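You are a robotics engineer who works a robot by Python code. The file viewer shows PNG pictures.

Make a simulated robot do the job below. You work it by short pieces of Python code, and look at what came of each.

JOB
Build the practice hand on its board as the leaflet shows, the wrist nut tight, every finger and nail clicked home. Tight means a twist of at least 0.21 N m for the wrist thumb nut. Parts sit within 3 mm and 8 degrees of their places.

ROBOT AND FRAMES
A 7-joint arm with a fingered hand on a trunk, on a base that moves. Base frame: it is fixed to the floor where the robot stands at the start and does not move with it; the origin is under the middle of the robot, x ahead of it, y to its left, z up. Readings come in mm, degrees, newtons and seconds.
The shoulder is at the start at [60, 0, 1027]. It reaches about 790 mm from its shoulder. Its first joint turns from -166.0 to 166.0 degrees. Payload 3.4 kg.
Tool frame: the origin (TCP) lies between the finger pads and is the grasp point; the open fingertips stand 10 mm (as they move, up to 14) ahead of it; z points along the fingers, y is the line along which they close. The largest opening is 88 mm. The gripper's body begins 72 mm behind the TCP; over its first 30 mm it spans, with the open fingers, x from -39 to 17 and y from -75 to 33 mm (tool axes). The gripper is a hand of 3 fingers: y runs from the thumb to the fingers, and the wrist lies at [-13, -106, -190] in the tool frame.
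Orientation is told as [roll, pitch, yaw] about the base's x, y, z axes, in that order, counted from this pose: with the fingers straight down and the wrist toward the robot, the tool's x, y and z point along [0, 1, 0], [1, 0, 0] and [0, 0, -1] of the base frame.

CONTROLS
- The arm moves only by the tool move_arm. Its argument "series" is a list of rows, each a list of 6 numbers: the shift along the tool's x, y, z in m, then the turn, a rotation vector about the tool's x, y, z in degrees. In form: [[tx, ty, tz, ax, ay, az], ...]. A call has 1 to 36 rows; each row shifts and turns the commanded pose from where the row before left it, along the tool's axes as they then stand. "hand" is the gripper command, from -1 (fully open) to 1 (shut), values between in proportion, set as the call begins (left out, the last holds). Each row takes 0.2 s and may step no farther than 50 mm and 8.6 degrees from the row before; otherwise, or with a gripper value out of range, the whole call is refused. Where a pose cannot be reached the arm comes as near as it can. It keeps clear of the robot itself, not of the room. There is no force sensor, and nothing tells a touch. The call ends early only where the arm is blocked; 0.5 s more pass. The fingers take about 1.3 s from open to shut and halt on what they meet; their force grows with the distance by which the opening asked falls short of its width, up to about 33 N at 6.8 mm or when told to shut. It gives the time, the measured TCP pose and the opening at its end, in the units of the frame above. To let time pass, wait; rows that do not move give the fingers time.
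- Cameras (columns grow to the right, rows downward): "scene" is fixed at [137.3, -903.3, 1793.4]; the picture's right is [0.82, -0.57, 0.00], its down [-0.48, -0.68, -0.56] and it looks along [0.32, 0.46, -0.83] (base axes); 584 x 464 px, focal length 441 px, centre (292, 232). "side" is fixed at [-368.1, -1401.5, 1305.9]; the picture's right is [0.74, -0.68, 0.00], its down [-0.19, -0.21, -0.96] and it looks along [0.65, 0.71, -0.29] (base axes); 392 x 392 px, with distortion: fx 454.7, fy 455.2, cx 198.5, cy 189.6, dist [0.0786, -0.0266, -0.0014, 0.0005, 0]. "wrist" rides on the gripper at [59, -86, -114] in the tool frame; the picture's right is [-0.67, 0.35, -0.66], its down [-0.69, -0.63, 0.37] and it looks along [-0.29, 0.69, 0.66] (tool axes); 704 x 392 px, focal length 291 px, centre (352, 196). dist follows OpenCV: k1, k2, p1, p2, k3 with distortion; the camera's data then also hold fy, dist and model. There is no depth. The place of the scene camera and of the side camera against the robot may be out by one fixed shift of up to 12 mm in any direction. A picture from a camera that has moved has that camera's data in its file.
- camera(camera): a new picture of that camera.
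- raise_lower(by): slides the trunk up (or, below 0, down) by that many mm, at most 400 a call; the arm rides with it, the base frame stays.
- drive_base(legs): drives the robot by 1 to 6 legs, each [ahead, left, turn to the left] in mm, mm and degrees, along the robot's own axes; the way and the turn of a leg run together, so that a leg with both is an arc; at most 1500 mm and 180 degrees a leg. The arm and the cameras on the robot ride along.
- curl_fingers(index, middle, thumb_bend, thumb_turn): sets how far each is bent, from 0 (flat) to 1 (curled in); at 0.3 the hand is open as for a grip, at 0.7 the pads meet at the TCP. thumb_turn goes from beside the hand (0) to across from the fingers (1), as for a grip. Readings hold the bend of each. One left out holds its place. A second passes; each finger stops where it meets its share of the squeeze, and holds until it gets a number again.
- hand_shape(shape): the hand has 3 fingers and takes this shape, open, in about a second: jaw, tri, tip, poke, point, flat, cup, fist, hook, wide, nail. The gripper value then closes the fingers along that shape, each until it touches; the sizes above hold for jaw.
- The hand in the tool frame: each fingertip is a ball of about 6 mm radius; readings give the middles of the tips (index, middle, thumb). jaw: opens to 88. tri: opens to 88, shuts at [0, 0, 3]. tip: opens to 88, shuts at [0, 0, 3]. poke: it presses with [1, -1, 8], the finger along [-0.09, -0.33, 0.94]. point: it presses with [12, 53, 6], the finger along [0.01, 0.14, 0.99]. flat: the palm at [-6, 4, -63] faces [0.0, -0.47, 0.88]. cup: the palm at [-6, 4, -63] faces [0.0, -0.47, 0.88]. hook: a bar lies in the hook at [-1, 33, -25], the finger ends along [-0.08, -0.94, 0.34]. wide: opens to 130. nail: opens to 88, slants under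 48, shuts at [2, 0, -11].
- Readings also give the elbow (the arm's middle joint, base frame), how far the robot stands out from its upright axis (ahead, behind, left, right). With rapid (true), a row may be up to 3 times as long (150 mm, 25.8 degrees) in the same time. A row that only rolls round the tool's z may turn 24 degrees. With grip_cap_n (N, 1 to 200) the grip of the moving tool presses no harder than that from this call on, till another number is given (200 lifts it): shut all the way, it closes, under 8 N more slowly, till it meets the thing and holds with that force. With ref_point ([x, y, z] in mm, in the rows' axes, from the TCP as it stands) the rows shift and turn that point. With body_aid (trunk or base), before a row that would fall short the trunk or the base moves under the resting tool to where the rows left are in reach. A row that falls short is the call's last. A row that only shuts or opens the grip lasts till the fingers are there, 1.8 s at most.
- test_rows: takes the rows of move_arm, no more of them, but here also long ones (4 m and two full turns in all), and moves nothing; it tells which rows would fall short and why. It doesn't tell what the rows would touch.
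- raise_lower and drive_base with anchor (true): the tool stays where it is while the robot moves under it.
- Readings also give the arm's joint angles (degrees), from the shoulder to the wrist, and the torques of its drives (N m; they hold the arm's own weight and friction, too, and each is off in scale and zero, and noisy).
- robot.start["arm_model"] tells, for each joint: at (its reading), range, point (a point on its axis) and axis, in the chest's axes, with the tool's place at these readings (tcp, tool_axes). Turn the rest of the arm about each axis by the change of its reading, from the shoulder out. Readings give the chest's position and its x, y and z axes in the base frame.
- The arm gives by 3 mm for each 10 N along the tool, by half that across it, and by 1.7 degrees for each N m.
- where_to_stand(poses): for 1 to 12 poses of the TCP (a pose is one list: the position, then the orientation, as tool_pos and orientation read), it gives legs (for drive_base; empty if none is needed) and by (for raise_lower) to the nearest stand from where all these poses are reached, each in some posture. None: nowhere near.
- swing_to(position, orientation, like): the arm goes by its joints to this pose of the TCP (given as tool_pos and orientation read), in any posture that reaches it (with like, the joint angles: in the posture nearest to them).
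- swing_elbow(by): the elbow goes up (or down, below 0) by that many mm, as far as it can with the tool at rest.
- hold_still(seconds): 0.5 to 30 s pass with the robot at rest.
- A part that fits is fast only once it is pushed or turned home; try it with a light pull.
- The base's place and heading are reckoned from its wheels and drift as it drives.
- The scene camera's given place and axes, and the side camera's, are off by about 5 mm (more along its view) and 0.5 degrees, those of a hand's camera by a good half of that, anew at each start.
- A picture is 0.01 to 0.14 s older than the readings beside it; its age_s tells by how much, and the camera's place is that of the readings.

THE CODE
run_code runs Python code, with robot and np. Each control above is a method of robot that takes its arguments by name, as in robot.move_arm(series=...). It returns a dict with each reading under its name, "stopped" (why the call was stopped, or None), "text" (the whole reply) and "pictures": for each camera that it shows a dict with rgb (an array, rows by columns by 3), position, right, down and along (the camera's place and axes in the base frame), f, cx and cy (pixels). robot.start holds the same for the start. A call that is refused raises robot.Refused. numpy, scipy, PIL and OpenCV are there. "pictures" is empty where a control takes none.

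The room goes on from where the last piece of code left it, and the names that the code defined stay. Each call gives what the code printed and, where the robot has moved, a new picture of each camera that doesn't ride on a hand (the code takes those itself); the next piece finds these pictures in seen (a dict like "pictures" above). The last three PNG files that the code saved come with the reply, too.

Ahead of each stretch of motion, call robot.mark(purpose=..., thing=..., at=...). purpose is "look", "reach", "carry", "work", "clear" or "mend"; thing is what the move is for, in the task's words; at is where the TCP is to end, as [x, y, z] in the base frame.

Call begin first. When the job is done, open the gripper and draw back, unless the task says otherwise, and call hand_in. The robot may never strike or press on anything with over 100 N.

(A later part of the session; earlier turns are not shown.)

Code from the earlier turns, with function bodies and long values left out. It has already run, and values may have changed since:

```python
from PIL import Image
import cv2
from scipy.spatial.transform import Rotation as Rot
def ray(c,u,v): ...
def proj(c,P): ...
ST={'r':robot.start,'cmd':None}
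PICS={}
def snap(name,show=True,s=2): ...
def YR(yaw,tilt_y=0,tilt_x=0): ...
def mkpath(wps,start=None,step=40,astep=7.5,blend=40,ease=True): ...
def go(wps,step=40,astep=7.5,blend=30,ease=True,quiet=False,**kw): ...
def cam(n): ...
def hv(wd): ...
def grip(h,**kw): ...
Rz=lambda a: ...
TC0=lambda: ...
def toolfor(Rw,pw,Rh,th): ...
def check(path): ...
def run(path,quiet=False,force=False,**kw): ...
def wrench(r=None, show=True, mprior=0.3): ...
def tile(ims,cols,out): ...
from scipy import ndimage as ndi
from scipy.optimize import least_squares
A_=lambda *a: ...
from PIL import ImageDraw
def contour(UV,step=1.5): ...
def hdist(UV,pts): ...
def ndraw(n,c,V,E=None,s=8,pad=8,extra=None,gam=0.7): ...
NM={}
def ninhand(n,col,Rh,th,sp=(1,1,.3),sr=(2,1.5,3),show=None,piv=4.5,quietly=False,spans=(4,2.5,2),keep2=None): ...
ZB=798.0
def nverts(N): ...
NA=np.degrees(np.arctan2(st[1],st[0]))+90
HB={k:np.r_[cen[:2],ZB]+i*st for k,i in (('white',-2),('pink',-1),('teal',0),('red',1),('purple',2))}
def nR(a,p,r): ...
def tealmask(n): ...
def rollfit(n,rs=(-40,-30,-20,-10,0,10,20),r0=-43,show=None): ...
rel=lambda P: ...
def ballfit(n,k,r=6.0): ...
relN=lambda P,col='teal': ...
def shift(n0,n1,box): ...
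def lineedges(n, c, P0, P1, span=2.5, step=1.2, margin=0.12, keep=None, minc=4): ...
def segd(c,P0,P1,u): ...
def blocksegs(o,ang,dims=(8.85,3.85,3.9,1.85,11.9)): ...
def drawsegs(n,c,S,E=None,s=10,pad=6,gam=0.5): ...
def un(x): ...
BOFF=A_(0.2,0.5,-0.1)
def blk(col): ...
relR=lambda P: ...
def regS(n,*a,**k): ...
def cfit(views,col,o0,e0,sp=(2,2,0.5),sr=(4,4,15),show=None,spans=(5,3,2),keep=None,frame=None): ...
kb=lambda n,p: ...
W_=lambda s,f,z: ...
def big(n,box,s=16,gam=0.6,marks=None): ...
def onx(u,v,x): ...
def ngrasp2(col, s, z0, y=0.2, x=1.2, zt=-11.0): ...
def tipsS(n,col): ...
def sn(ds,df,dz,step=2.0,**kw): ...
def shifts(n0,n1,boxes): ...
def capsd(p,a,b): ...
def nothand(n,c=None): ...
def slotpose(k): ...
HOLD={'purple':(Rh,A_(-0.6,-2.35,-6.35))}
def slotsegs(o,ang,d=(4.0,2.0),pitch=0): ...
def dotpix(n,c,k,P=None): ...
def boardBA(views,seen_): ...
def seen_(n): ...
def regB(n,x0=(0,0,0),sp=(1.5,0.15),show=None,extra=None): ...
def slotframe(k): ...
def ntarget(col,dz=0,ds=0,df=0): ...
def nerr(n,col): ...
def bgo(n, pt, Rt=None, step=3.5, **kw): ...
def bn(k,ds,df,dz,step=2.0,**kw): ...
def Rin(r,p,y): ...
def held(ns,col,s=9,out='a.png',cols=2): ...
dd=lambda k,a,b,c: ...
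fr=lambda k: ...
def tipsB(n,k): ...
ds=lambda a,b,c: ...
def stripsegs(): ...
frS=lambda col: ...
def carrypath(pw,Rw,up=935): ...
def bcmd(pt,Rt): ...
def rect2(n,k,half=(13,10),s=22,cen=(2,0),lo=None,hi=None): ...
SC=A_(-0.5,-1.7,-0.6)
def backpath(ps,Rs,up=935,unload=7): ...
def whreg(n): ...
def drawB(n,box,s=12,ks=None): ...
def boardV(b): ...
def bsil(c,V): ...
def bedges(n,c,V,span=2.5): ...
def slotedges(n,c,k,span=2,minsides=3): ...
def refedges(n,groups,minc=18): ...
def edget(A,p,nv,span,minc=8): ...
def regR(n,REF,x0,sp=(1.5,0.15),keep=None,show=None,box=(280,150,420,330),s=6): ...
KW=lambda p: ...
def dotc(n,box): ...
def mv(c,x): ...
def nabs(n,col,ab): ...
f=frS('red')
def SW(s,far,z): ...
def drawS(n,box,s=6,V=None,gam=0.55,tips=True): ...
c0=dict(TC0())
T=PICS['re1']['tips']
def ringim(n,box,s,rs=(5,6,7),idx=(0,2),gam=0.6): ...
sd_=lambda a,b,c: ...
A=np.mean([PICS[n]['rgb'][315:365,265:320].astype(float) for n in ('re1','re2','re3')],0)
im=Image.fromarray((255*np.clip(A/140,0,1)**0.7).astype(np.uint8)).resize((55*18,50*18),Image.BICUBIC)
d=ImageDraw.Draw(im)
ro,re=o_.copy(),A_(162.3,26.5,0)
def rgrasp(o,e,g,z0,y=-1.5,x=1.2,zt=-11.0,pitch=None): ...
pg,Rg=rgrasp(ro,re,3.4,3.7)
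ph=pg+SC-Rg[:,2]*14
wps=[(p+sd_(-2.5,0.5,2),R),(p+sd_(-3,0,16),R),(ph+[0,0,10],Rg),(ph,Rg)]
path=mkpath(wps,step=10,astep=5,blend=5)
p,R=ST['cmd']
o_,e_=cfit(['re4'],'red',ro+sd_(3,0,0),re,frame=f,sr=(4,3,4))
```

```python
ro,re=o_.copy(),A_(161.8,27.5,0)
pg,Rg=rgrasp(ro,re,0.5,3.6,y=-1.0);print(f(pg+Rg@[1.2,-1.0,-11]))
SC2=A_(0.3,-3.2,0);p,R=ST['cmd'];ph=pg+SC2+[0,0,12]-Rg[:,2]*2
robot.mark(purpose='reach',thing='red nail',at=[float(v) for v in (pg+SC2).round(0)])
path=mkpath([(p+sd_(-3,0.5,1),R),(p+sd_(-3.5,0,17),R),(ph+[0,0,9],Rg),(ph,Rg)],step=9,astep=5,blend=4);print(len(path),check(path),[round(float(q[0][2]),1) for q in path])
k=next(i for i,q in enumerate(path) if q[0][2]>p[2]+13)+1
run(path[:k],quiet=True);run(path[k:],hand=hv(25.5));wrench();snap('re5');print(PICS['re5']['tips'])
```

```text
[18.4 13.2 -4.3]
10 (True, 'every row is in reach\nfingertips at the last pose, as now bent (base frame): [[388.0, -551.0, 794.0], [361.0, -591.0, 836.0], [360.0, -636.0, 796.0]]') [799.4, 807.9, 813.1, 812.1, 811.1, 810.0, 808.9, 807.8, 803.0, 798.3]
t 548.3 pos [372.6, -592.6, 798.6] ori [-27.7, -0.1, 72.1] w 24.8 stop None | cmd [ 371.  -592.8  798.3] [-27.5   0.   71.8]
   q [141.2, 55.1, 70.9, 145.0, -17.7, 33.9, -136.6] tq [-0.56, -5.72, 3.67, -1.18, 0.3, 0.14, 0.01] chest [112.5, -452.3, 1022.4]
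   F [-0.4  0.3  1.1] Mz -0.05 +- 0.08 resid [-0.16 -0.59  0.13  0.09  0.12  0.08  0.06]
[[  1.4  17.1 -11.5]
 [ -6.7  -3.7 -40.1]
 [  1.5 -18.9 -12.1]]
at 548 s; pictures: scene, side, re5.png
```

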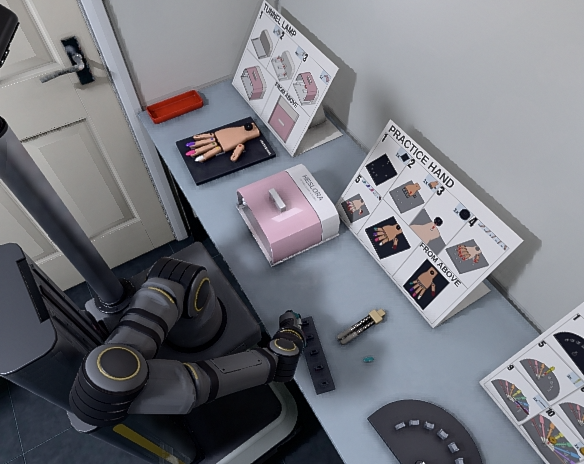

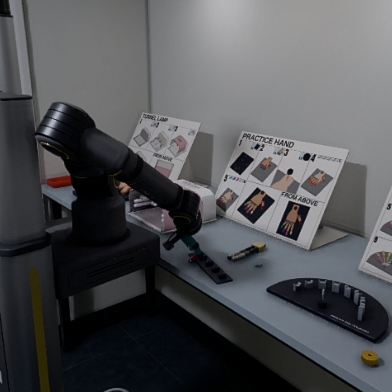

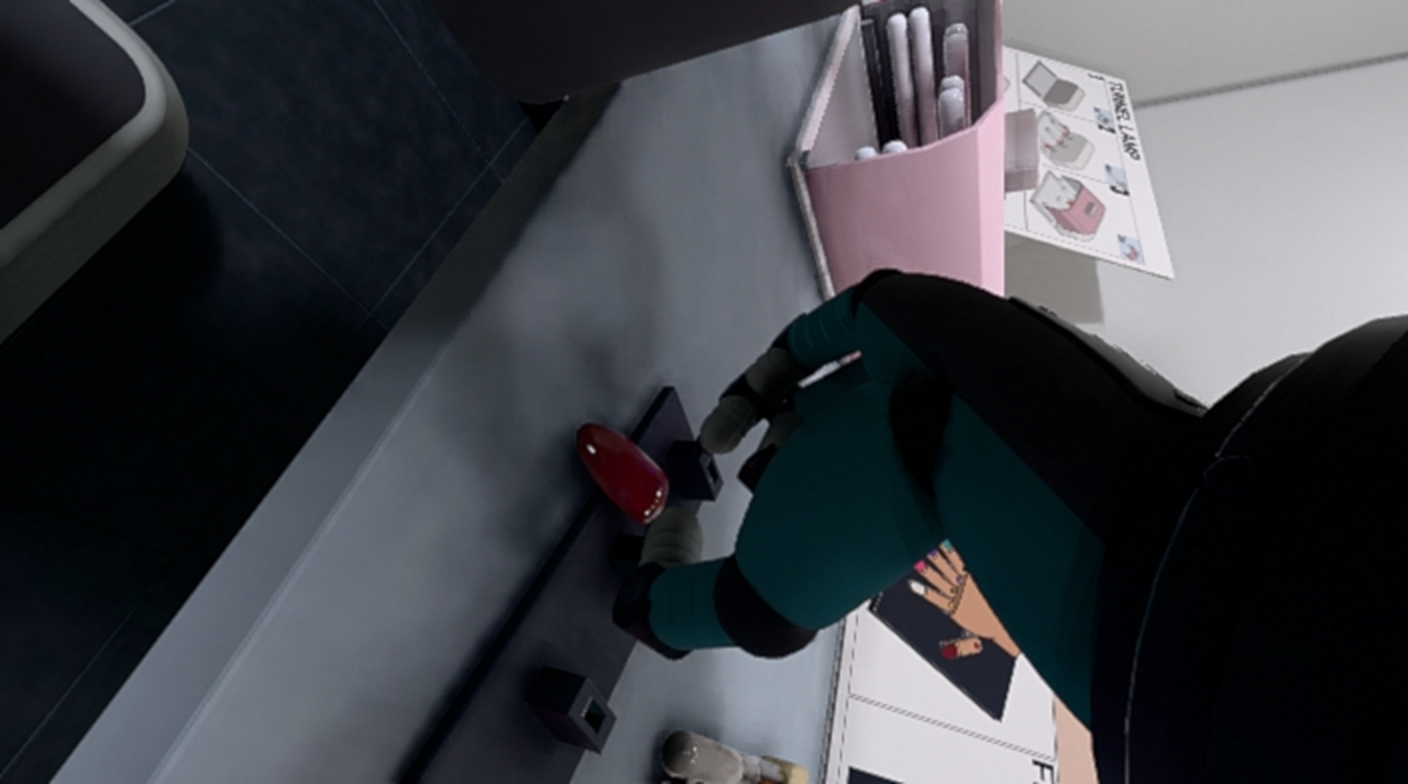

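```python
def stripS(): return [(SW(21.2,50,786),SW(21.2,25,786)),(SW(21.2,-5,786),SW(21.2,-40,786))]
regS('re5',blocks=['teal','purple'],cols=[],x0=A_(-1.2,2.8,0),sp=(1.5,0.5));tipsS('re5','red')
o_,e_=cfit(['re5'],'red',ro,re,frame=f,sr=(4,3,4),sp=(2,2,0.3))
o_,e_=cfit(['re4','re5'],'red',ro,re,frame=f,sr=(4,4,4),sp=(2,2,1))
drawS('re5',(240,185,385,385),6,nverts(NM['red'][0])@nR(*e_).T+o_,gam=0.45).save('wa.png')
```

```text
re5 regS [-0.81  2.9  -0.11  0.27 -0.59  1.32] tp [ 370.64 -589.15  798.98] {} block 35 0.36
re5 tips (s,far,up) [[20.6, 31.3, 10.6], [19.8, -4.6, 10.7]] nominal centre [19.7 14.5 10.1] w 24.8
['re5'] red o [ 367.27 -589.6   790.7 ] [16.43 13.07 -7.3 ] ypr [161.68  27.04   2.11] sd [0.41 0.2  0.29 1.16 1.42 1.35] grow -0.04 [(75, 0.62)]
['re4', 're5'] red o [ 367.57 -589.5   790.52] [16.18 13.26 -7.48] ypr [161.32  27.91   0.58] sd [0.08 0.05 0.12 0.62 0.6  0.76] grow -0.03 [(130, 0.37), (71, 0.67)]
at 548 s; pictures: wa.png
```

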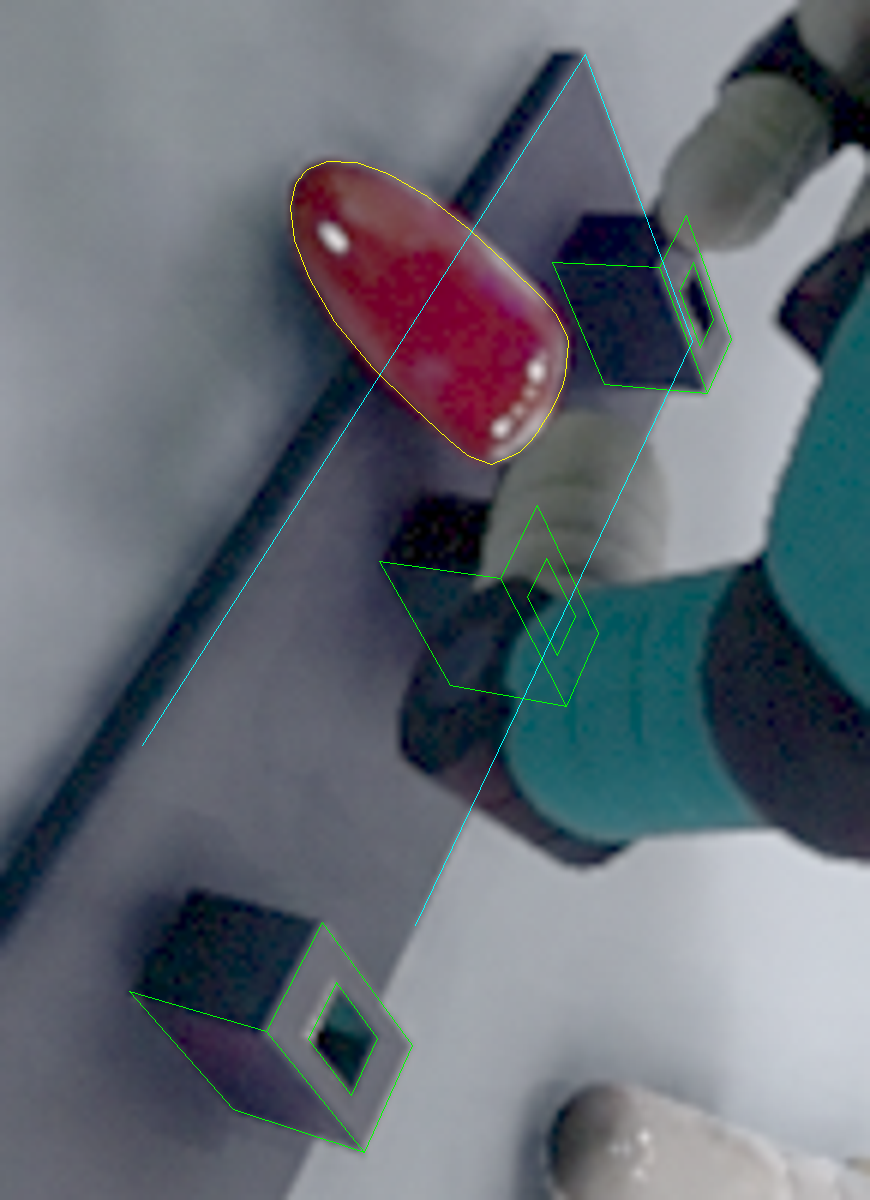

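```python
ro,re=o_.copy(),A_(161.4,27.7,0)
def inh(n,o,e):
    c=cam(n);Rh=c['tR'].T@nR(*e);th=(o-c['tp'])@c['tR'];nf=lambda P:((P-o)@nR(*e)*[1,-1,1]).round(1).tolist();Tw=PICS[n]['tips'][[0,2]]@c['tR'].T+c['tp']
    with np.printoptions(precision=2,suppress=True): print(n,'nail in hand',th,'rpy',Rot.from_matrix(np.diag([1,-1,-1.])@Rh).as_euler('xyz',degrees=True),'tips in nail frame',nf(Tw),'z',Tw[:,2])
    return Rh,th
def gorel(n,pt,Rt=None,via=None,step=3,**kw):
    c=cam(n);Q=(c['tR']@PICS[n]['tR'].T);Q=Rz(np.degrees(np.arctan2(Q[1,0],Q[0,0]))).T;p,R=ST['cmd'];Rn=R if Rt is None else Q@Rt@c['tR'].T@Q.T@R
    return go([(p+Q@(v-c['tp']),Rn) for v in (via or [])+[pt]],step=step,blend=step/2,astep=2,**kw)
inh('re5',ro,re);pg,Rg=rgrasp(ro,re,0.6,3.5,y=-1.2)
gorel('re5',pg+[0,0,2.3],Rg,via=[pg+[0,0,8]]);wrench();snap('re6',show=False)
regS('re6',blocks=['teal','purple'],cols=[],x0=A_(-1.0,2.8,0),sp=(1.5,0.5));o_,e_=cfit(['re6'],'red',ro,re,frame=f,sr=(4,2,4),sp=(2,2,0.3));inh('re6',ro,re)
drawS('re6',(260,175,400,385),5,nverts(NM['red'][0])@nR(*e_).T+o_,gam=0.45).save('wa.png')
```

```text
re5 nail in hand [ 6.49 -1.3   6.1 ] rpy [ 1.32 -0.52 -1.29] tips in nail frame [[-4.5, 18.1, 18.1], [-5.2, -17.9, 17.8]] z [808.61 808.74]
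t 549.8 pos [373.6, -591.8, 786.2] ori [-26.9, 0.7, 70.5] w 26.5 stop None | cmd [ 372.1 -593.3  785.7] [-27.    0.6  70.1]
   q [138.1, 55.0, 67.5, 145.1, -18.8, 30.1, -135.4] tq [-0.57, -5.07, 3.2, -1.19, 0.16, 0.05, -0.02] chest [112.5, -452.3, 1022.3]
   F [ 0.5  0.2 -1.2] Mz -0.02 +- 0.08 resid [-0.17  0.22 -0.26 -0.09  0.02 -0.    0.03]
re6 regS [-1.71  2.45  1.42  0.97 -0.76  1.01] tp [ 371.15 -589.14  787.85] {} block 25 0.26
['re6'] red o [ 367.45 -588.66  790.38] [16.57 14.02 -7.62] ypr [160.    26.32   0.16] sd [0.48 0.28 0.29 1.43 1.1  1.49] grow -0.06 [(63, 0.65)]
re6 nail in hand [ 1.66 -1.46 -3.89] rpy [0.4  0.3  0.38] tips in nail frame [[-0.3, 20.6, 6.9], [-0.4, -19.0, 8.3]] z [796.74 798.03]
at 550 s; pictures: scene, side, wa.png
```

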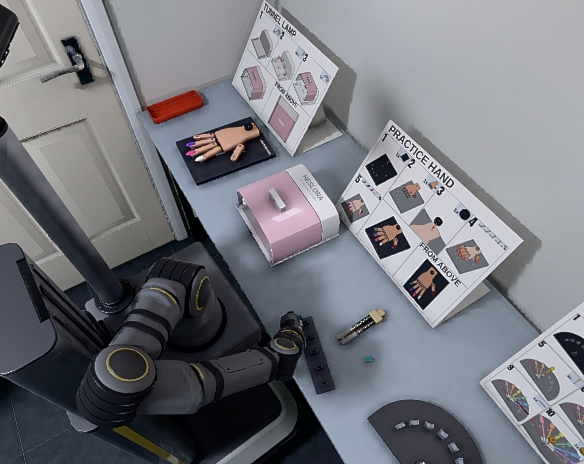

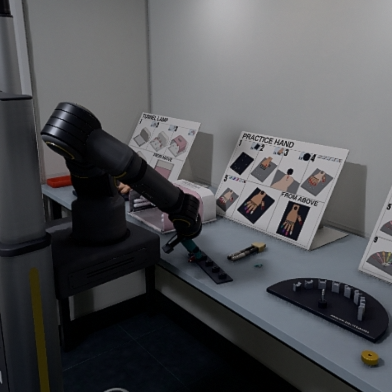

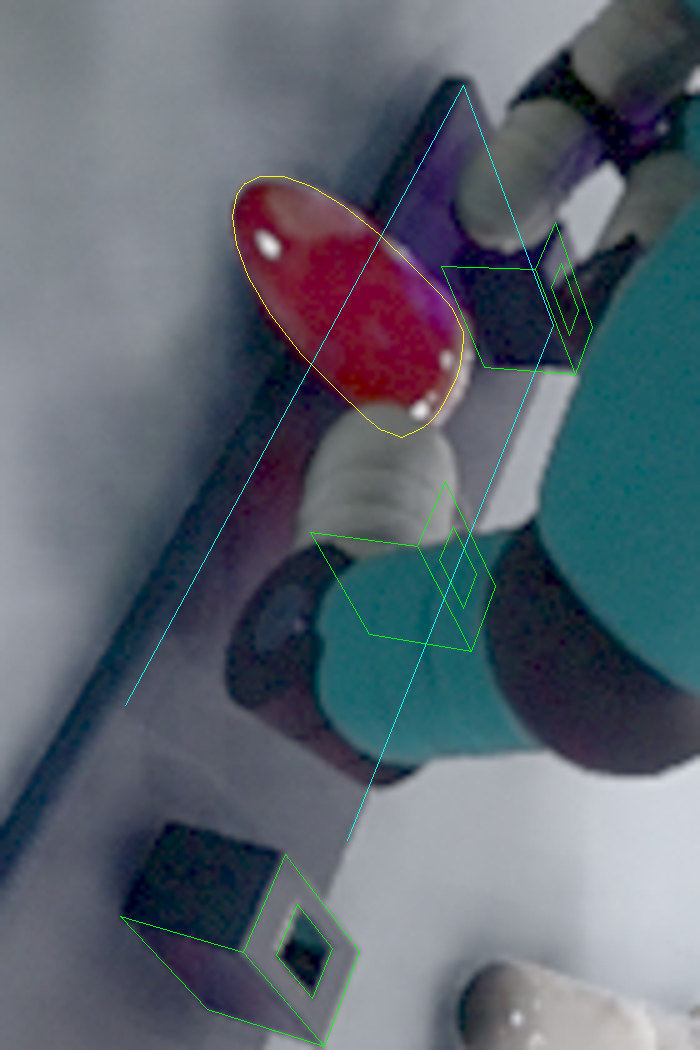

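```python
NM['red']=(NM['red'][0],ro.copy(),nR(*re))+tuple(NM['red'][3:])
_blk0=blk
def blk(col):
    if col=='edge': return [(SW(21.2,50,786),SW(21.2,30,786)),(SW(21.2,-3,786),SW(21.2,-25,786)),(SW(21.2,-25,786),SW(21.2,-50,786))]
    return _blk0(col)
def rreg(n): regS(n,blocks=['teal','purple','edge'],cols=['red'],x0=A_(-1.0,2.8,0.3),sp=(1.2,0.5));return inh(n,ro,re)
rreg('re5');rreg('re6')
drawS('re6',(260,175,400,385),5,nverts(NM['red'][0])@nR(*re).T+ro,gam=0.45).save('wa.png')
```

```text
re5 regS [-0.48  2.81 -0.03  0.8  -0.03  1.77] tp [ 370.97 -589.25  799.05] {'red': (72, 0.72)} block 40 0.31
re5 nail in hand [ 6.76 -1.33  6.07] rpy [ 1.82  0.19 -1.53] tips in nail frame [[-4.9, 18.0, 18.1], [-5.8, -18.0, 17.6]] z [808.87 808.79]
re6 regS [-0.34  2.37  0.4   1.16 -1.22  2.34] tp [ 372.51 -589.23  786.83] {'red': (66, 0.78)} block 28 0.28
re6 nail in hand [ 2.36 -1.69 -5.45] rpy [ 1.29 -0.07 -0.65] tips in nail frame [[-0.6, 20.8, 5.6], [-1.4, -18.8, 6.4]] z [795.78 796.85]
at 550 s; pictures: wa.png
```

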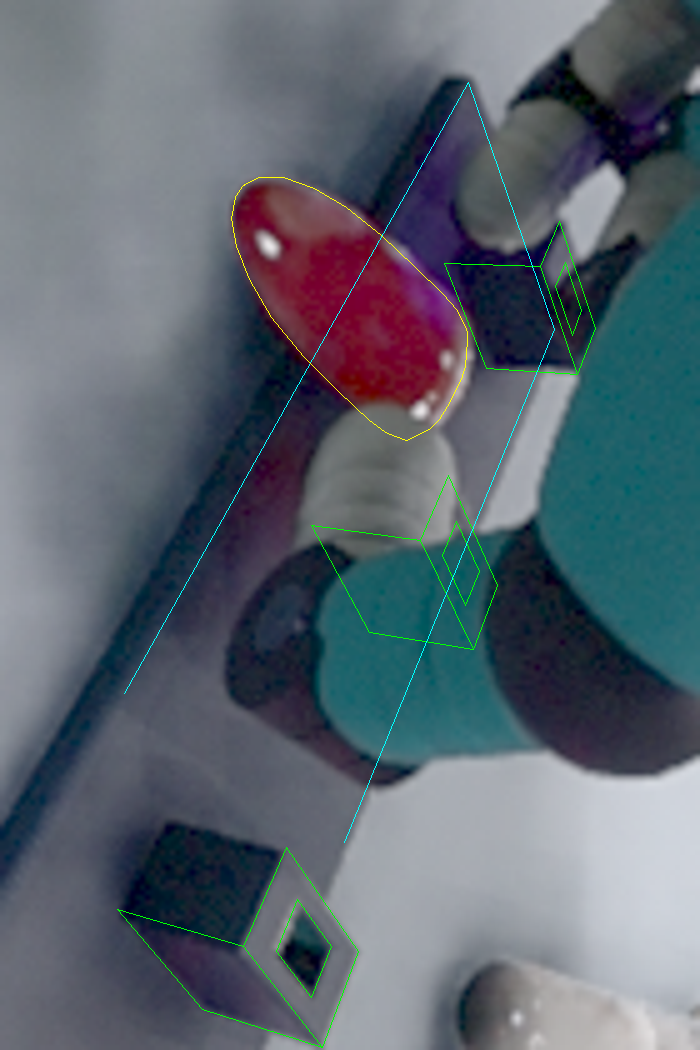

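```python
sn(0,0.3,-3.0,step=1.5);wrench();snap('re7',show=False);rreg('re7');regS('re7',blocks=['teal','purple','edge'],cols=[],x0=A_(-1.0,2.8,0.3),sp=(1.2,0.5));inh('re7',ro,re)
shifts('re6','re7',{'thumb':(322,256,352,285),'idx':(350,195,378,226),'nail':(305,205,335,235),'teal':(280,335,335,388)})
drawS('re7',(260,175,400,385),5,nverts(NM['red'][0])@nR(*re).T+ro,gam=0.45).save('wa.png')
```

```text
t 550.7 pos [373.8, -592.5, 783.5] ori [-26.9, 0.7, 70.5] w 27.0 stop None | cmd [ 372.2 -593.   782.7] [-27.    0.6  70.1]
   q [137.5, 55.4, 66.6, 144.8, -19.2, 29.7, -135.5] tq [-0.6, -5.35, 2.55, -1.49, -0.06, 0.08, -0.05] chest [112.4, -452.2, 1022.4]
   F [ 0.  -0.3 -3.7] Mz 0.06 +- 0.08 resid [-0.2   0.01 -0.9  -0.44 -0.2   0.03  0.  ]
re7 regS [ 0.42  2.51  0.27  0.49 -2.85  0.91] tp [ 373.68 -589.36  783.68] {'red': (84, 0.71)} block 25 0.25
re7 nail in hand [ 1.6  -2.02 -8.8 ] rpy [ 0.54 -1.8   0.57] tips in nail frame [[-0.2, 20.9, 2.2], [-0.1, -18.4, 3.3]] z [792.59 793.52]
re7 regS [-0.09  2.62  0.9   1.14 -0.18  0.19] tp [ 373.16 -589.25  784.31] {} block 25 0.37
re7 nail in hand [ 1.82 -2.06 -7.89] rpy [-0.    0.94  1.09] tips in nail frame [[-0.8, 21.0, 2.9], [-0.3, -18.3, 4.4]] z [793.44 794.58]
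re6 re7 {'thumb': (array([-0.4,  0.9]), 0.762), 'idx': (array([ 2.9, -2.9]), 0.838), 'nail': (array([ 5. , -0.6]), 0.976), 'teal': (array([5.7, 1.6]), 0.993)}
at 551 s; pictures: scene, side, wa.png
```

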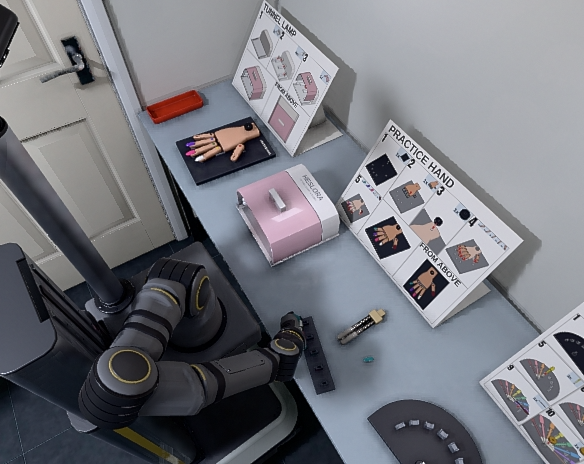

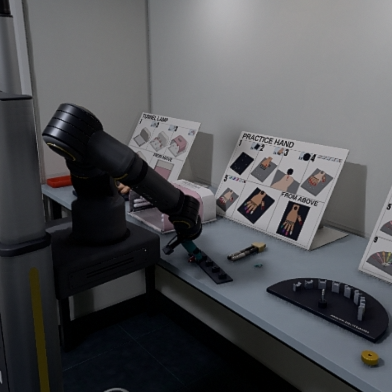

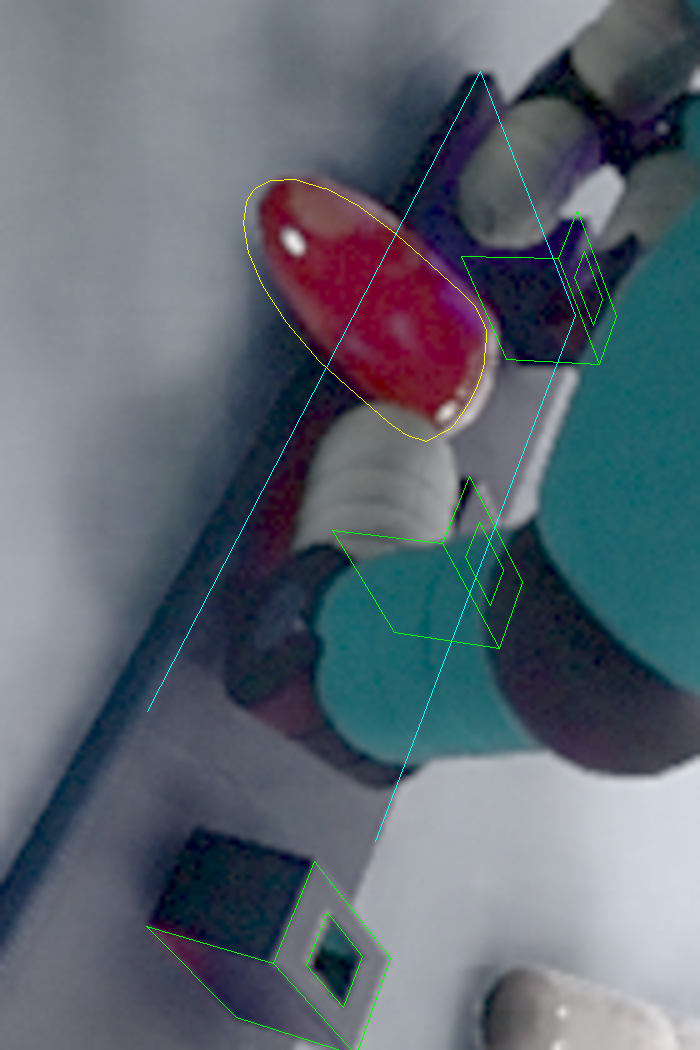

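```python
a7=ninhand('re7','red',Rin(0.5,0,0.3),A_(1.5,-2,-8.2),sp=(1,1,0.5),spans=(5,3,2))
robot.mark(purpose='reach',thing='red nail',at=[float(v) for v in ST['cmd'][0].round(0)])
sn(0,0,0.8,step=1.5);wrench();snap('re8',show=False);a8=ninhand('re8','red',*a7,sp=(1,1,0.5))
grip(1,grip_cap_n=3);wrench();snap('re9',show=False);a9=ninhand('re9','red',*a8,sp=(1,1,0.3))
g_=lambda n:Image.fromarray((255*(PICS[n]['rgb'][190:300,295:385]/255.)**0.5).astype(np.uint8)).resize((630,770),Image.BICUBIC)
tile([g_('re8'),g_('re9')],2,'wa.png')
```

```text
re7 nail in hand dx [-0.05 -0.71 -0.09  0.29 -2.81  1.99 -0.17] N 80 rms 0.49 origin [ 1.49 -1.14 -7.89] rpy [ 0.74 -2.83  2.26]
t 551.5 pos [373.7, -592.9, 783.8] ori [-26.9, 0.7, 70.5] w 26.3 stop None | cmd [ 372.2 -593.   783.5] [-27.    0.6  70.1]
   q [137.5, 55.3, 66.7, 144.7, -19.1, 29.8, -135.4] tq [0.27, -6.2, 3.19, -1.2, 0.06, 0.0, -0.01] chest [112.4, -452.1, 1022.3]
   F [-1.8 -0.8  0.5] Mz -0.07 +- 0.07 resid [ 0.67 -0.86 -0.28 -0.14 -0.08 -0.06  0.04]
re8 nail in hand dx [ 0.12 -0.57  0.04  0.11 -2.12  2.85  0.04] N 76 rms 0.37 origin [ 1.67 -0.36 -7.76] rpy [ 0.66 -4.98  5.09]
t 553.3 pos [373.6, -592.6, 783.3] ori [-26.9, 0.8, 70.5] w 11.6 stop None | cmd [ 372.2 -593.   783.5] [-27.    0.6  70.1]
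   q [137.5, 55.3, 66.6, 144.9, -19.2, 29.6, -135.5] tq [0.04, -5.9, 3.4, -0.6, 0.17, 0.09, -0.01] chest [112.4, -452.3, 1022.3]
   tips [[3.7, 8.7, -10.9], [-6.9, -3.1, -44.4], [1.0, -14.1, -11.6]] bend [0.74, 0.96, 0.5, 1.0]
   F [-1.1  0.2  0.8] Mz -0.08 +- 0.07 resid [ 0.44 -0.56 -0.06  0.44  0.03  0.04  0.04]
re9 nail in hand dx [ 0.12 -0.05 -0.03 -0.95  1.55  6.14 -0.13] N 20 rms 1.18 origin [ 1.85  0.17 -7.86] rpy [-0.75 -3.43 11.24]
at 553 s; pictures: scene, side, wa.png
```

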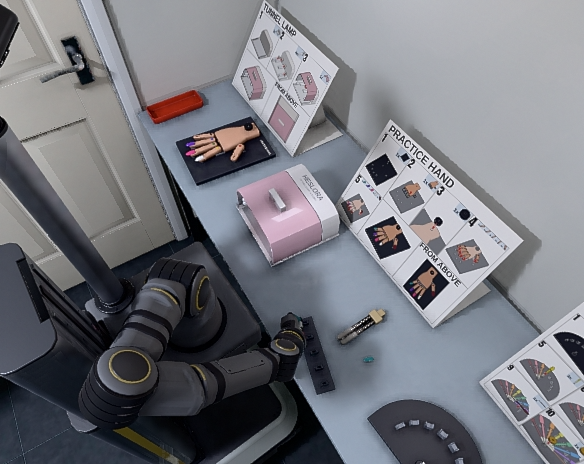

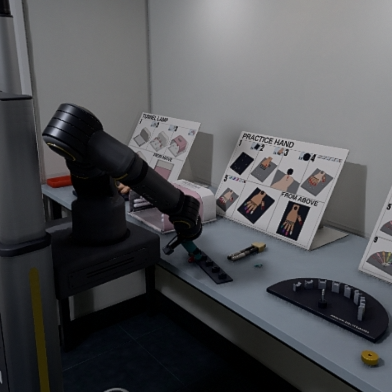

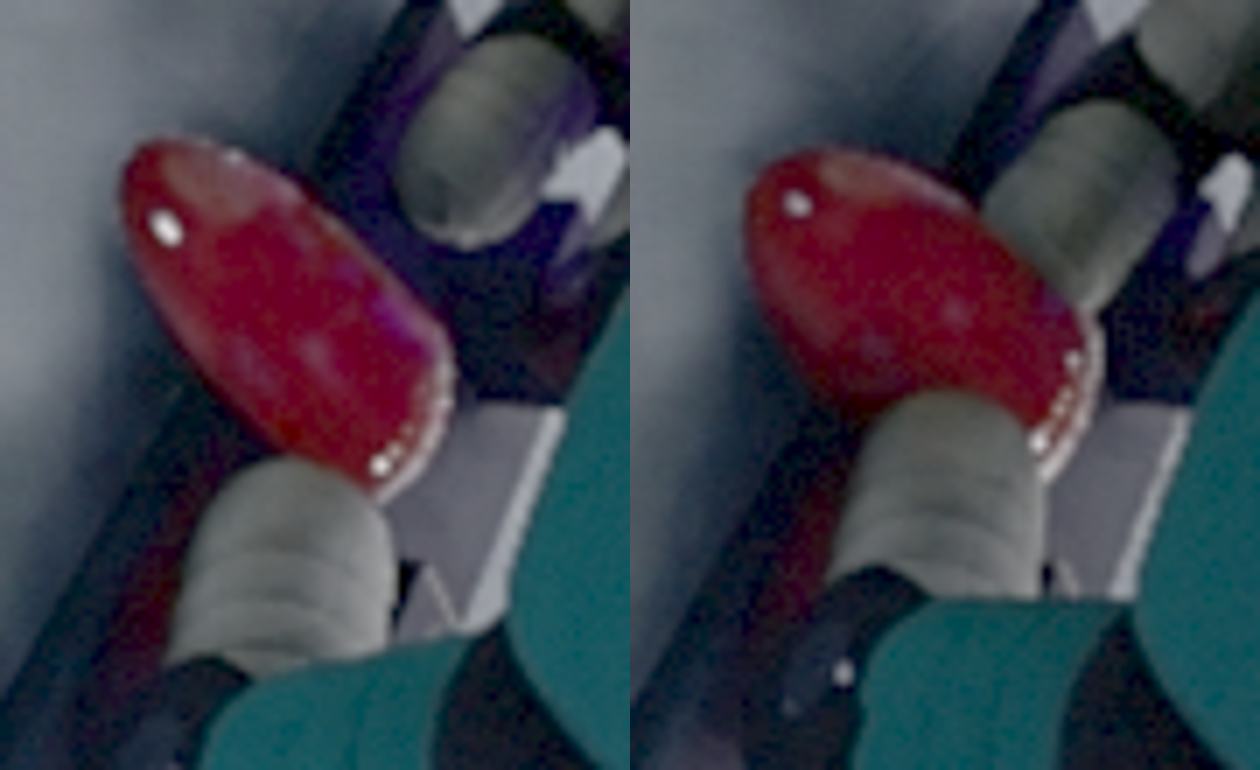

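```python
for r0 in (-20,-35,20):
    a9=ninhand('re9','red',Rin(r0,-2,3),A_(1.6,-0.5,-8.0),sp=(1.5,2,1),sr=(15,5,6),spans=(7,5,3,2),show='wa.png' if r0==-20 else ('wb.png' if r0==-35 else None))
shifts('re8','re9',{'teal':(285,335,340,388),'edge':(300,255,318,290)})
```

```text
re9 nail in hand dx [  0.78   1.44  -0.39 -15.97  -2.06   5.87  -0.08] N 23 rms 0.89 origin [ 2.42 -1.16 -7.31] rpy [-36.15  -1.05   9.13]
re9 nail in hand dx [ 0.66  1.38 -0.15 -4.99 -4.66  5.14 -0.04] N 23 rms 1.04 origin [ 2.34 -1.01 -7.1 ] rpy [-40.28  -2.55   9.92]
re9 nail in hand dx [  2.06  -1.03  -0.5  -18.18  27.07   3.21  -0.03] N 26 rms 1.22 origin [ 3.98  0.96 -9.24] rpy [ 3.14 23.81 11.62]
re8 re9 {'teal': (array([0.7, 0. ]), 0.997), 'edge': (array([ 0.4, -0.5]), 0.969)}
at 553 s; pictures: wa.png, wb.png
```

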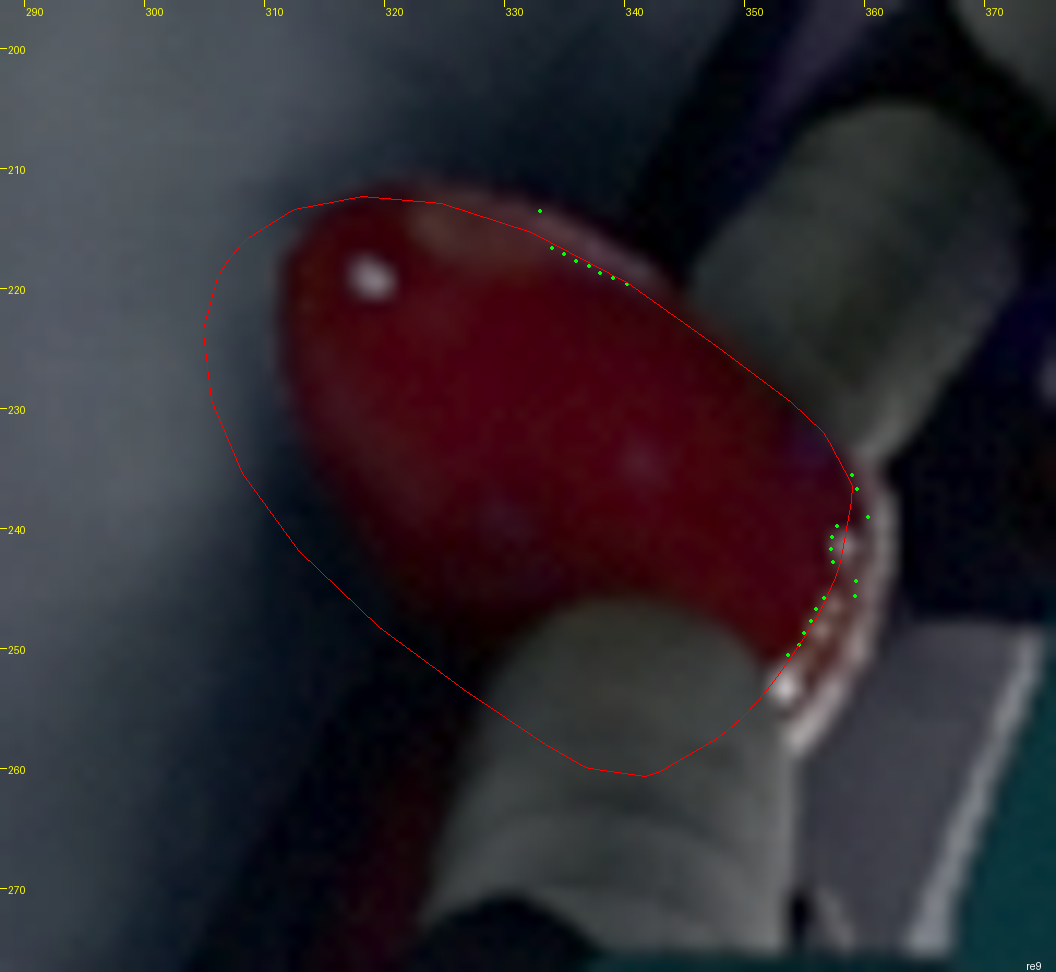

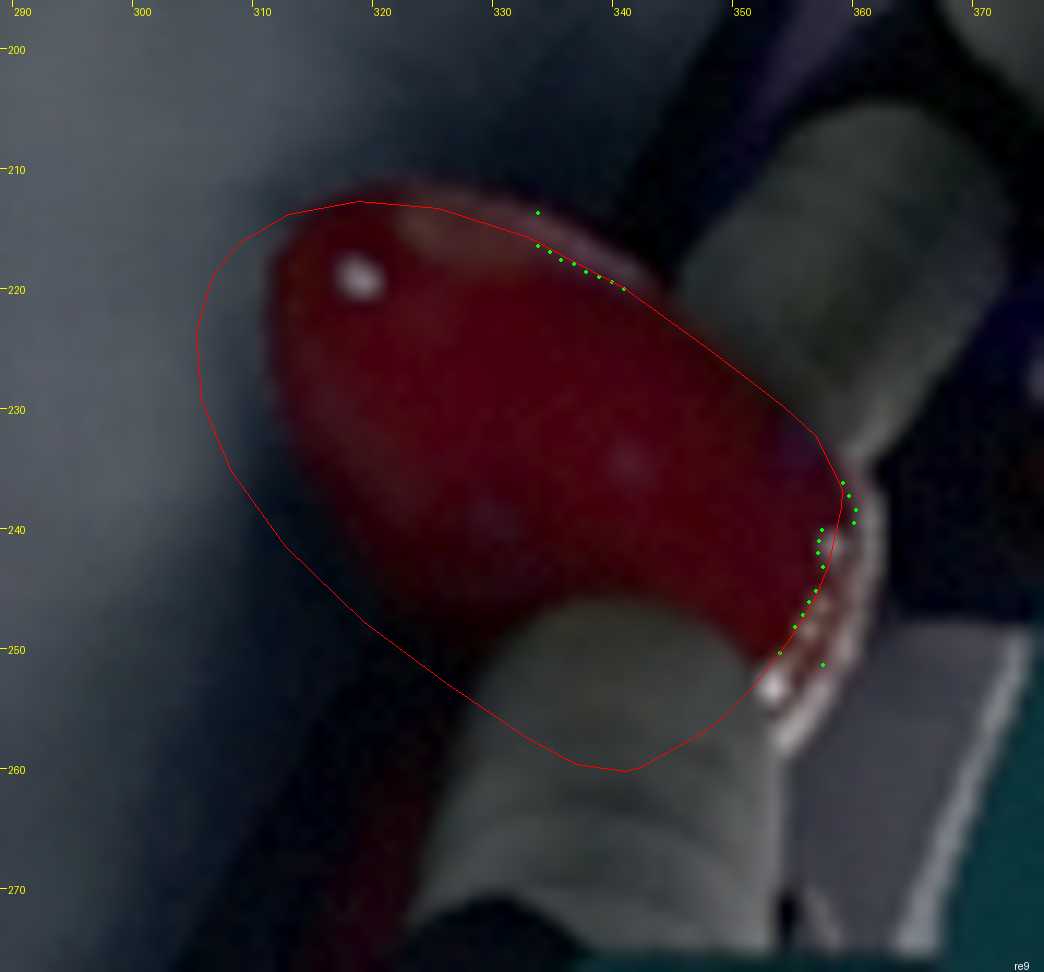

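```python
def gedges(n,c,V,span,keep=None,step=1.2,gam=0.5,minc=12):
    A=255*(np.asarray(PICS[n]['rgb']).astype(float)/255)**gam;A=cv2.GaussianBlur(A,(0,0),0.6);ct,nr=contour(proj(c,V),step);ts=np.arange(-span-1.5,span+1.51,0.25);out=[]
    for p,d in zip(ct,nr):
        if keep is not None and not keep(p): continue
        tv=A_(-d[1],d[0]);v=0
        for w in (-1,0,1):
            q=p+w*tv+ts[:,None]*d;v=v+np.stack([ndi.map_coordinates(A[...,k],[q[:,1]-.5,q[:,0]-.5],order=1,mode='nearest') for k in range(3)],-1)/3
        g=np.linalg.norm(v[8:]-v[:-8],axis=1)*np.exp(-0.5*(ts[4:-4]/(span*1.2))**2);i=int(np.argmax(g))
        if g[i]<minc or i==0 or i==len(g)-1: continue
        w=np.clip(g-0.7*g[i],0,None)*(np.abs(np.arange(len(g))-i)<5);out.append(p+(w@ts[4:-4]/w.sum())*d)
    return np.array(out).reshape(-1,2)
def hfit(n,col,Rh,th,E=None,sp=(1.5,1.5,0.7),sr=(15,5,6),keep=None,show=None,spans=(2.5,1.8),piv=1.0,gam=0.5):
    c=dict(TC0());c['rgb']=PICS[n]['rgb'];V0=nverts(NM[col][0]);pv=A_(piv,0,0.5);x=np.zeros(6);kh=nothand(n);kp=lambda p:kh(p) and (keep is None or keep(p))
    def un(x):
        R=Rh@Rot.from_rotvec(np.radians(x[3:6])).as_matrix();return th+Rh@(pv+x[:3])-R@pv,R
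    for span in ([None] if E is not None else [])+list(spans):
        o,R=un(x)
        if span: E=gedges(n,c,V0@R.T+o,span,keep=kp)
        def res(x):
            o,R=un(x);return np.concatenate([hdist(proj(c,V0@R.T+o),np.array(E,float))/0.6,x[:3]/np.array(sp),x[3:6]/np.array(sr)])
        s=least_squares(res,x,loss='soft_l1',f_scale=1.5);x=s.x
    o,R=un(x);sd=np.sqrt(np.diag(np.linalg.inv(s.jac.T@s.jac)))
    with np.printoptions(precision=2,suppress=True): print(n,'N',len(E),'rms %.2f'%np.sqrt(np.mean(hdist(proj(c,V0@R.T+o),np.array(E,float))**2)),'origin',o,'rpy',Rot.from_matrix(np.diag([1,-1,-1.])@R).as_euler('xyz',degrees=True),'sd',sd)
    if show: ndraw(n,c,V0@R.T+o,np.array(E),11,pad=14,gam=gam).save(show)
    return R,o
E9=[(321,211),(326,211.3),(332,213),(337,215.5),(342,219),(345,222.5),(350,227),(355,231.5),(360,234.5),(362,238),(362.5,243),(361,249),(358.5,254.5),(355,258.5),(317,212.3),(313.5,215),(311.5,219),(311,225),(312,231),(315,237),(319.5,243),(324,247.5),(327.5,250)]
a8=hfit('re8','red',Rin(0,0,1),A_(1.0,-1.2,-8.2),spans=(3.5,2.5,1.8),sr=(3,2,3),show='wb.png')
for r0 in (-15,-35): a9=hfit('re9','red',Rin(r0,0,3),A_(0.8,-1.5,-8.2),E=E9,show='wa.png')
```

```text
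re8 N 116 rms 0.28 origin [ 0.95 -1.35 -8.71] rpy [-1.44  0.54 -1.18] sd [0.25 0.38 0.5  0.73 0.9  1.03]
re9 N 105 rms 0.31 origin [ 0.32 -1.72 -8.55] rpy [-28.11  -0.02  -0.42] sd [0.26 0.25 0.63 2.29 1.1  0.66]
re9 N 105 rms 0.31 origin [ 0.29 -1.7  -8.49] rpy [-28.23   0.02  -0.55] sd [0.26 0.1  0.66 2.33 1.15 0.59]
at 553 s; pictures: wb.png, wa.png
```

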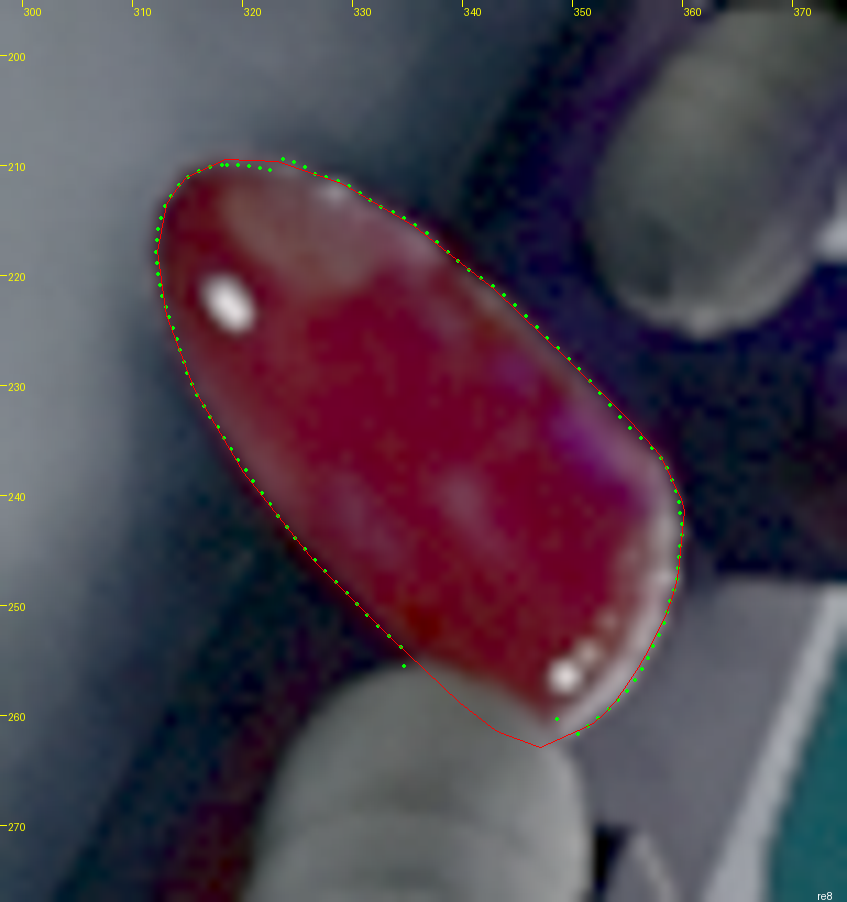

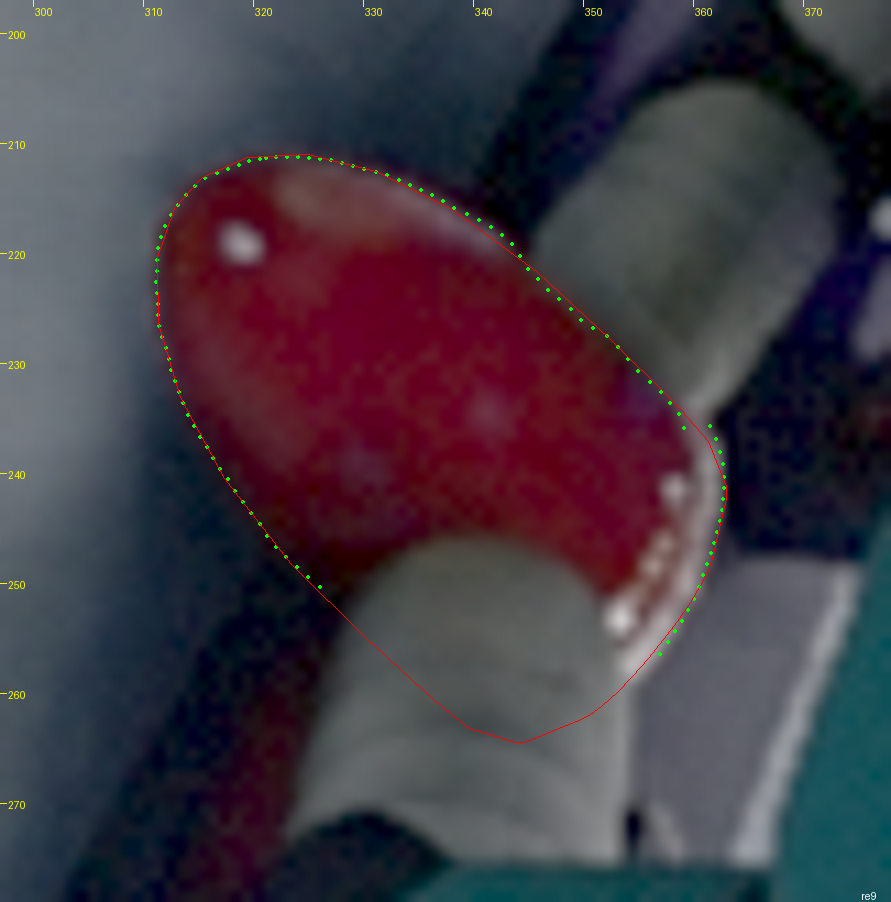

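```python
p,R=ST['cmd'];robot.mark(purpose='mend',thing='red nail into a holder for a level grip',at=[float(v) for v in (np.r_[HB['purple'][:2],790]+SC2).round(0)])
go([(p+sd_(0.6,0,5.5),R)],step=2.0,blend=1.0);wrench();snap('re10',show=False);print(PICS['re10']['tips'])
a10=hfit('re10','red',*a9,spans=(4,2.5,1.8),sr=(8,4,4),show='wa.png');shifts('re9','re10',{'teal':(285,335,340,388),'nail':(308,208,340,240)})
```

```text
t 554.4 pos [372.4, -593.2, 786.8] ori [-26.9, 0.8, 70.5] w 11.5 stop None | cmd [ 371.6 -592.8  789. ] [-27.    0.6  70.1]
   q [138.7, 54.7, 68.1, 145.3, -18.7, 30.4, -135.2] tq [-0.48, -5.67, 3.55, -0.79, 0.26, 0.05, 0.01] chest [112.5, -452.2, 1022.3]
   F [0.2 0.6 0.3] Mz -0.09 +- 0.07 resid [-0.08 -0.43  0.1   0.35  0.11 -0.    0.06]
[[  3.7   8.7 -10.9]
 [ -6.9  -3.1 -44.4]
 [  1.  -14.1 -11.6]]
re10 N 105 rms 0.36 origin [ 0.4  -1.82 -8.61] rpy [-27.22   2.34  -1.29] sd [0.21 0.13 0.61 2.2  1.24 0.58]
re9 re10 {'teal': (array([-9. , -1.6]), 0.984), 'nail': (array([-0.2, -0.1]), 0.561)}
at 554 s; pictures: scene, side, wa.png
```

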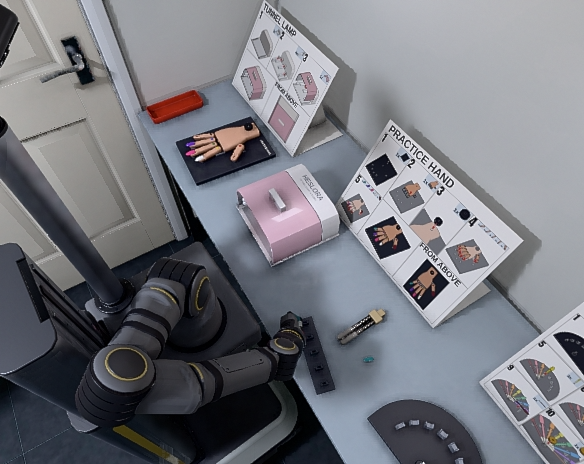

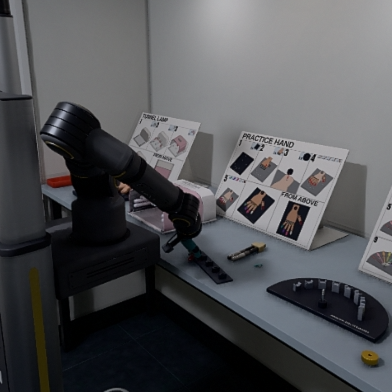

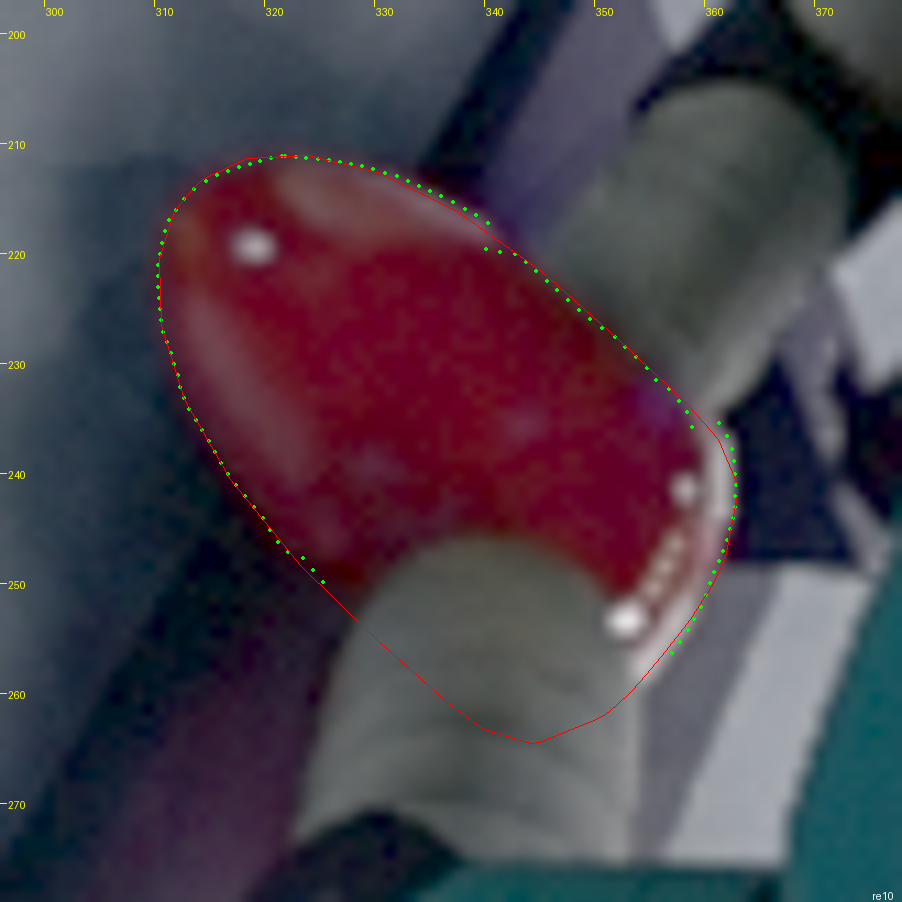

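```python
HOLD['red']=(Rin(-27.5,1.2,-0.9),A_(0.35,-1.78,-8.55))
def hslot(col): return np.r_[HB[col][:2],ZB]+Rz(NA)@[BOFF[0],BOFF[1],0]
def htarget(col,blkc,dz,roll=0,ds=0,df=0): return toolfor(nR(NA+0.4,0,roll),hslot(blkc)+Rz(NA)@[ds,-df,dz],*HOLD[col])
def scmd(pt,Rt): return pt+SC2,Rz(-1.5)@Rt
def herr(n,col,blkc,ab=None):
    c=cam(n);Rh,th=ab or HOLD[col];R0_=nR(NA+0.4,0,0);Rw=c['tR']@Rh;ow=c['tp']+c['tR']@th;e=(ow-hslot(blkc))@R0_*[1,-1,1];e2=(ow+Rw@[0,0,-4]-hslot(blkc))@R0_*[1,-1,1]
    Tw=(PICS[n]['tips'][[0,2]]@c['tR'].T+c['tp']-hslot(blkc))@R0_*[1,-1,1]
    with np.printoptions(precision=2,suppress=True): print(n,'root',e,'tab end',e2,'rpy',Rot.from_matrix(R0_.T@Rw).as_euler('xyz',degrees=True),'tips',Tw.round(1).tolist())
    return e2
p,R=ST['cmd'];pt,Rt=scmd(*htarget('red','purple',13,-5));print(pt,Rot.from_matrix(Rt@YR(0).T).as_euler('xyz',degrees=True))
Rm=Rot.from_matrix([R,Rt]).mean().as_matrix()
path=mkpath([(p+[0,0,12],R),((p+pt)/2+[0,0,15],Rm),(pt+[0,0,5],Rt),(pt,Rt)],step=5,astep=4,blend=3);print(len(path),check(path))
run(path);wrench();snap('re11')
```

```text
[ 390.4 -577.1  802.4] [ 1.6 22.5 71.1]
14 (True, 'every row is in reach\nfingertips at the last pose, as now bent (base frame): [[393.0, -563.0, 809.0], [404.0, -565.0, 844.0], [388.0, -583.0, 819.0]]')
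t 557.5 pos [393.0, -576.2, 801.8] ori [1.3, 22.3, 71.5] w 11.5 stop None | cmd [ 390.4 -577.1  802.4] [ 1.6 22.5 71.1]
   q [95.1, 25.4, 62.8, 137.9, -14.9, 35.9, -91.8] tq [-0.57, -4.26, 1.6, -2.89, 0.02, 0.04, -0.03] chest [112.9, -452.2, 1022.3]
   F [ 0.2  0.2 -2.8] Mz 0.00 +- 0.03 resid [-0.17  0.51 -0.21  0.35 -0.02 -0.06 -0.01]
at 557 s; pictures: scene, side, re11.png
```

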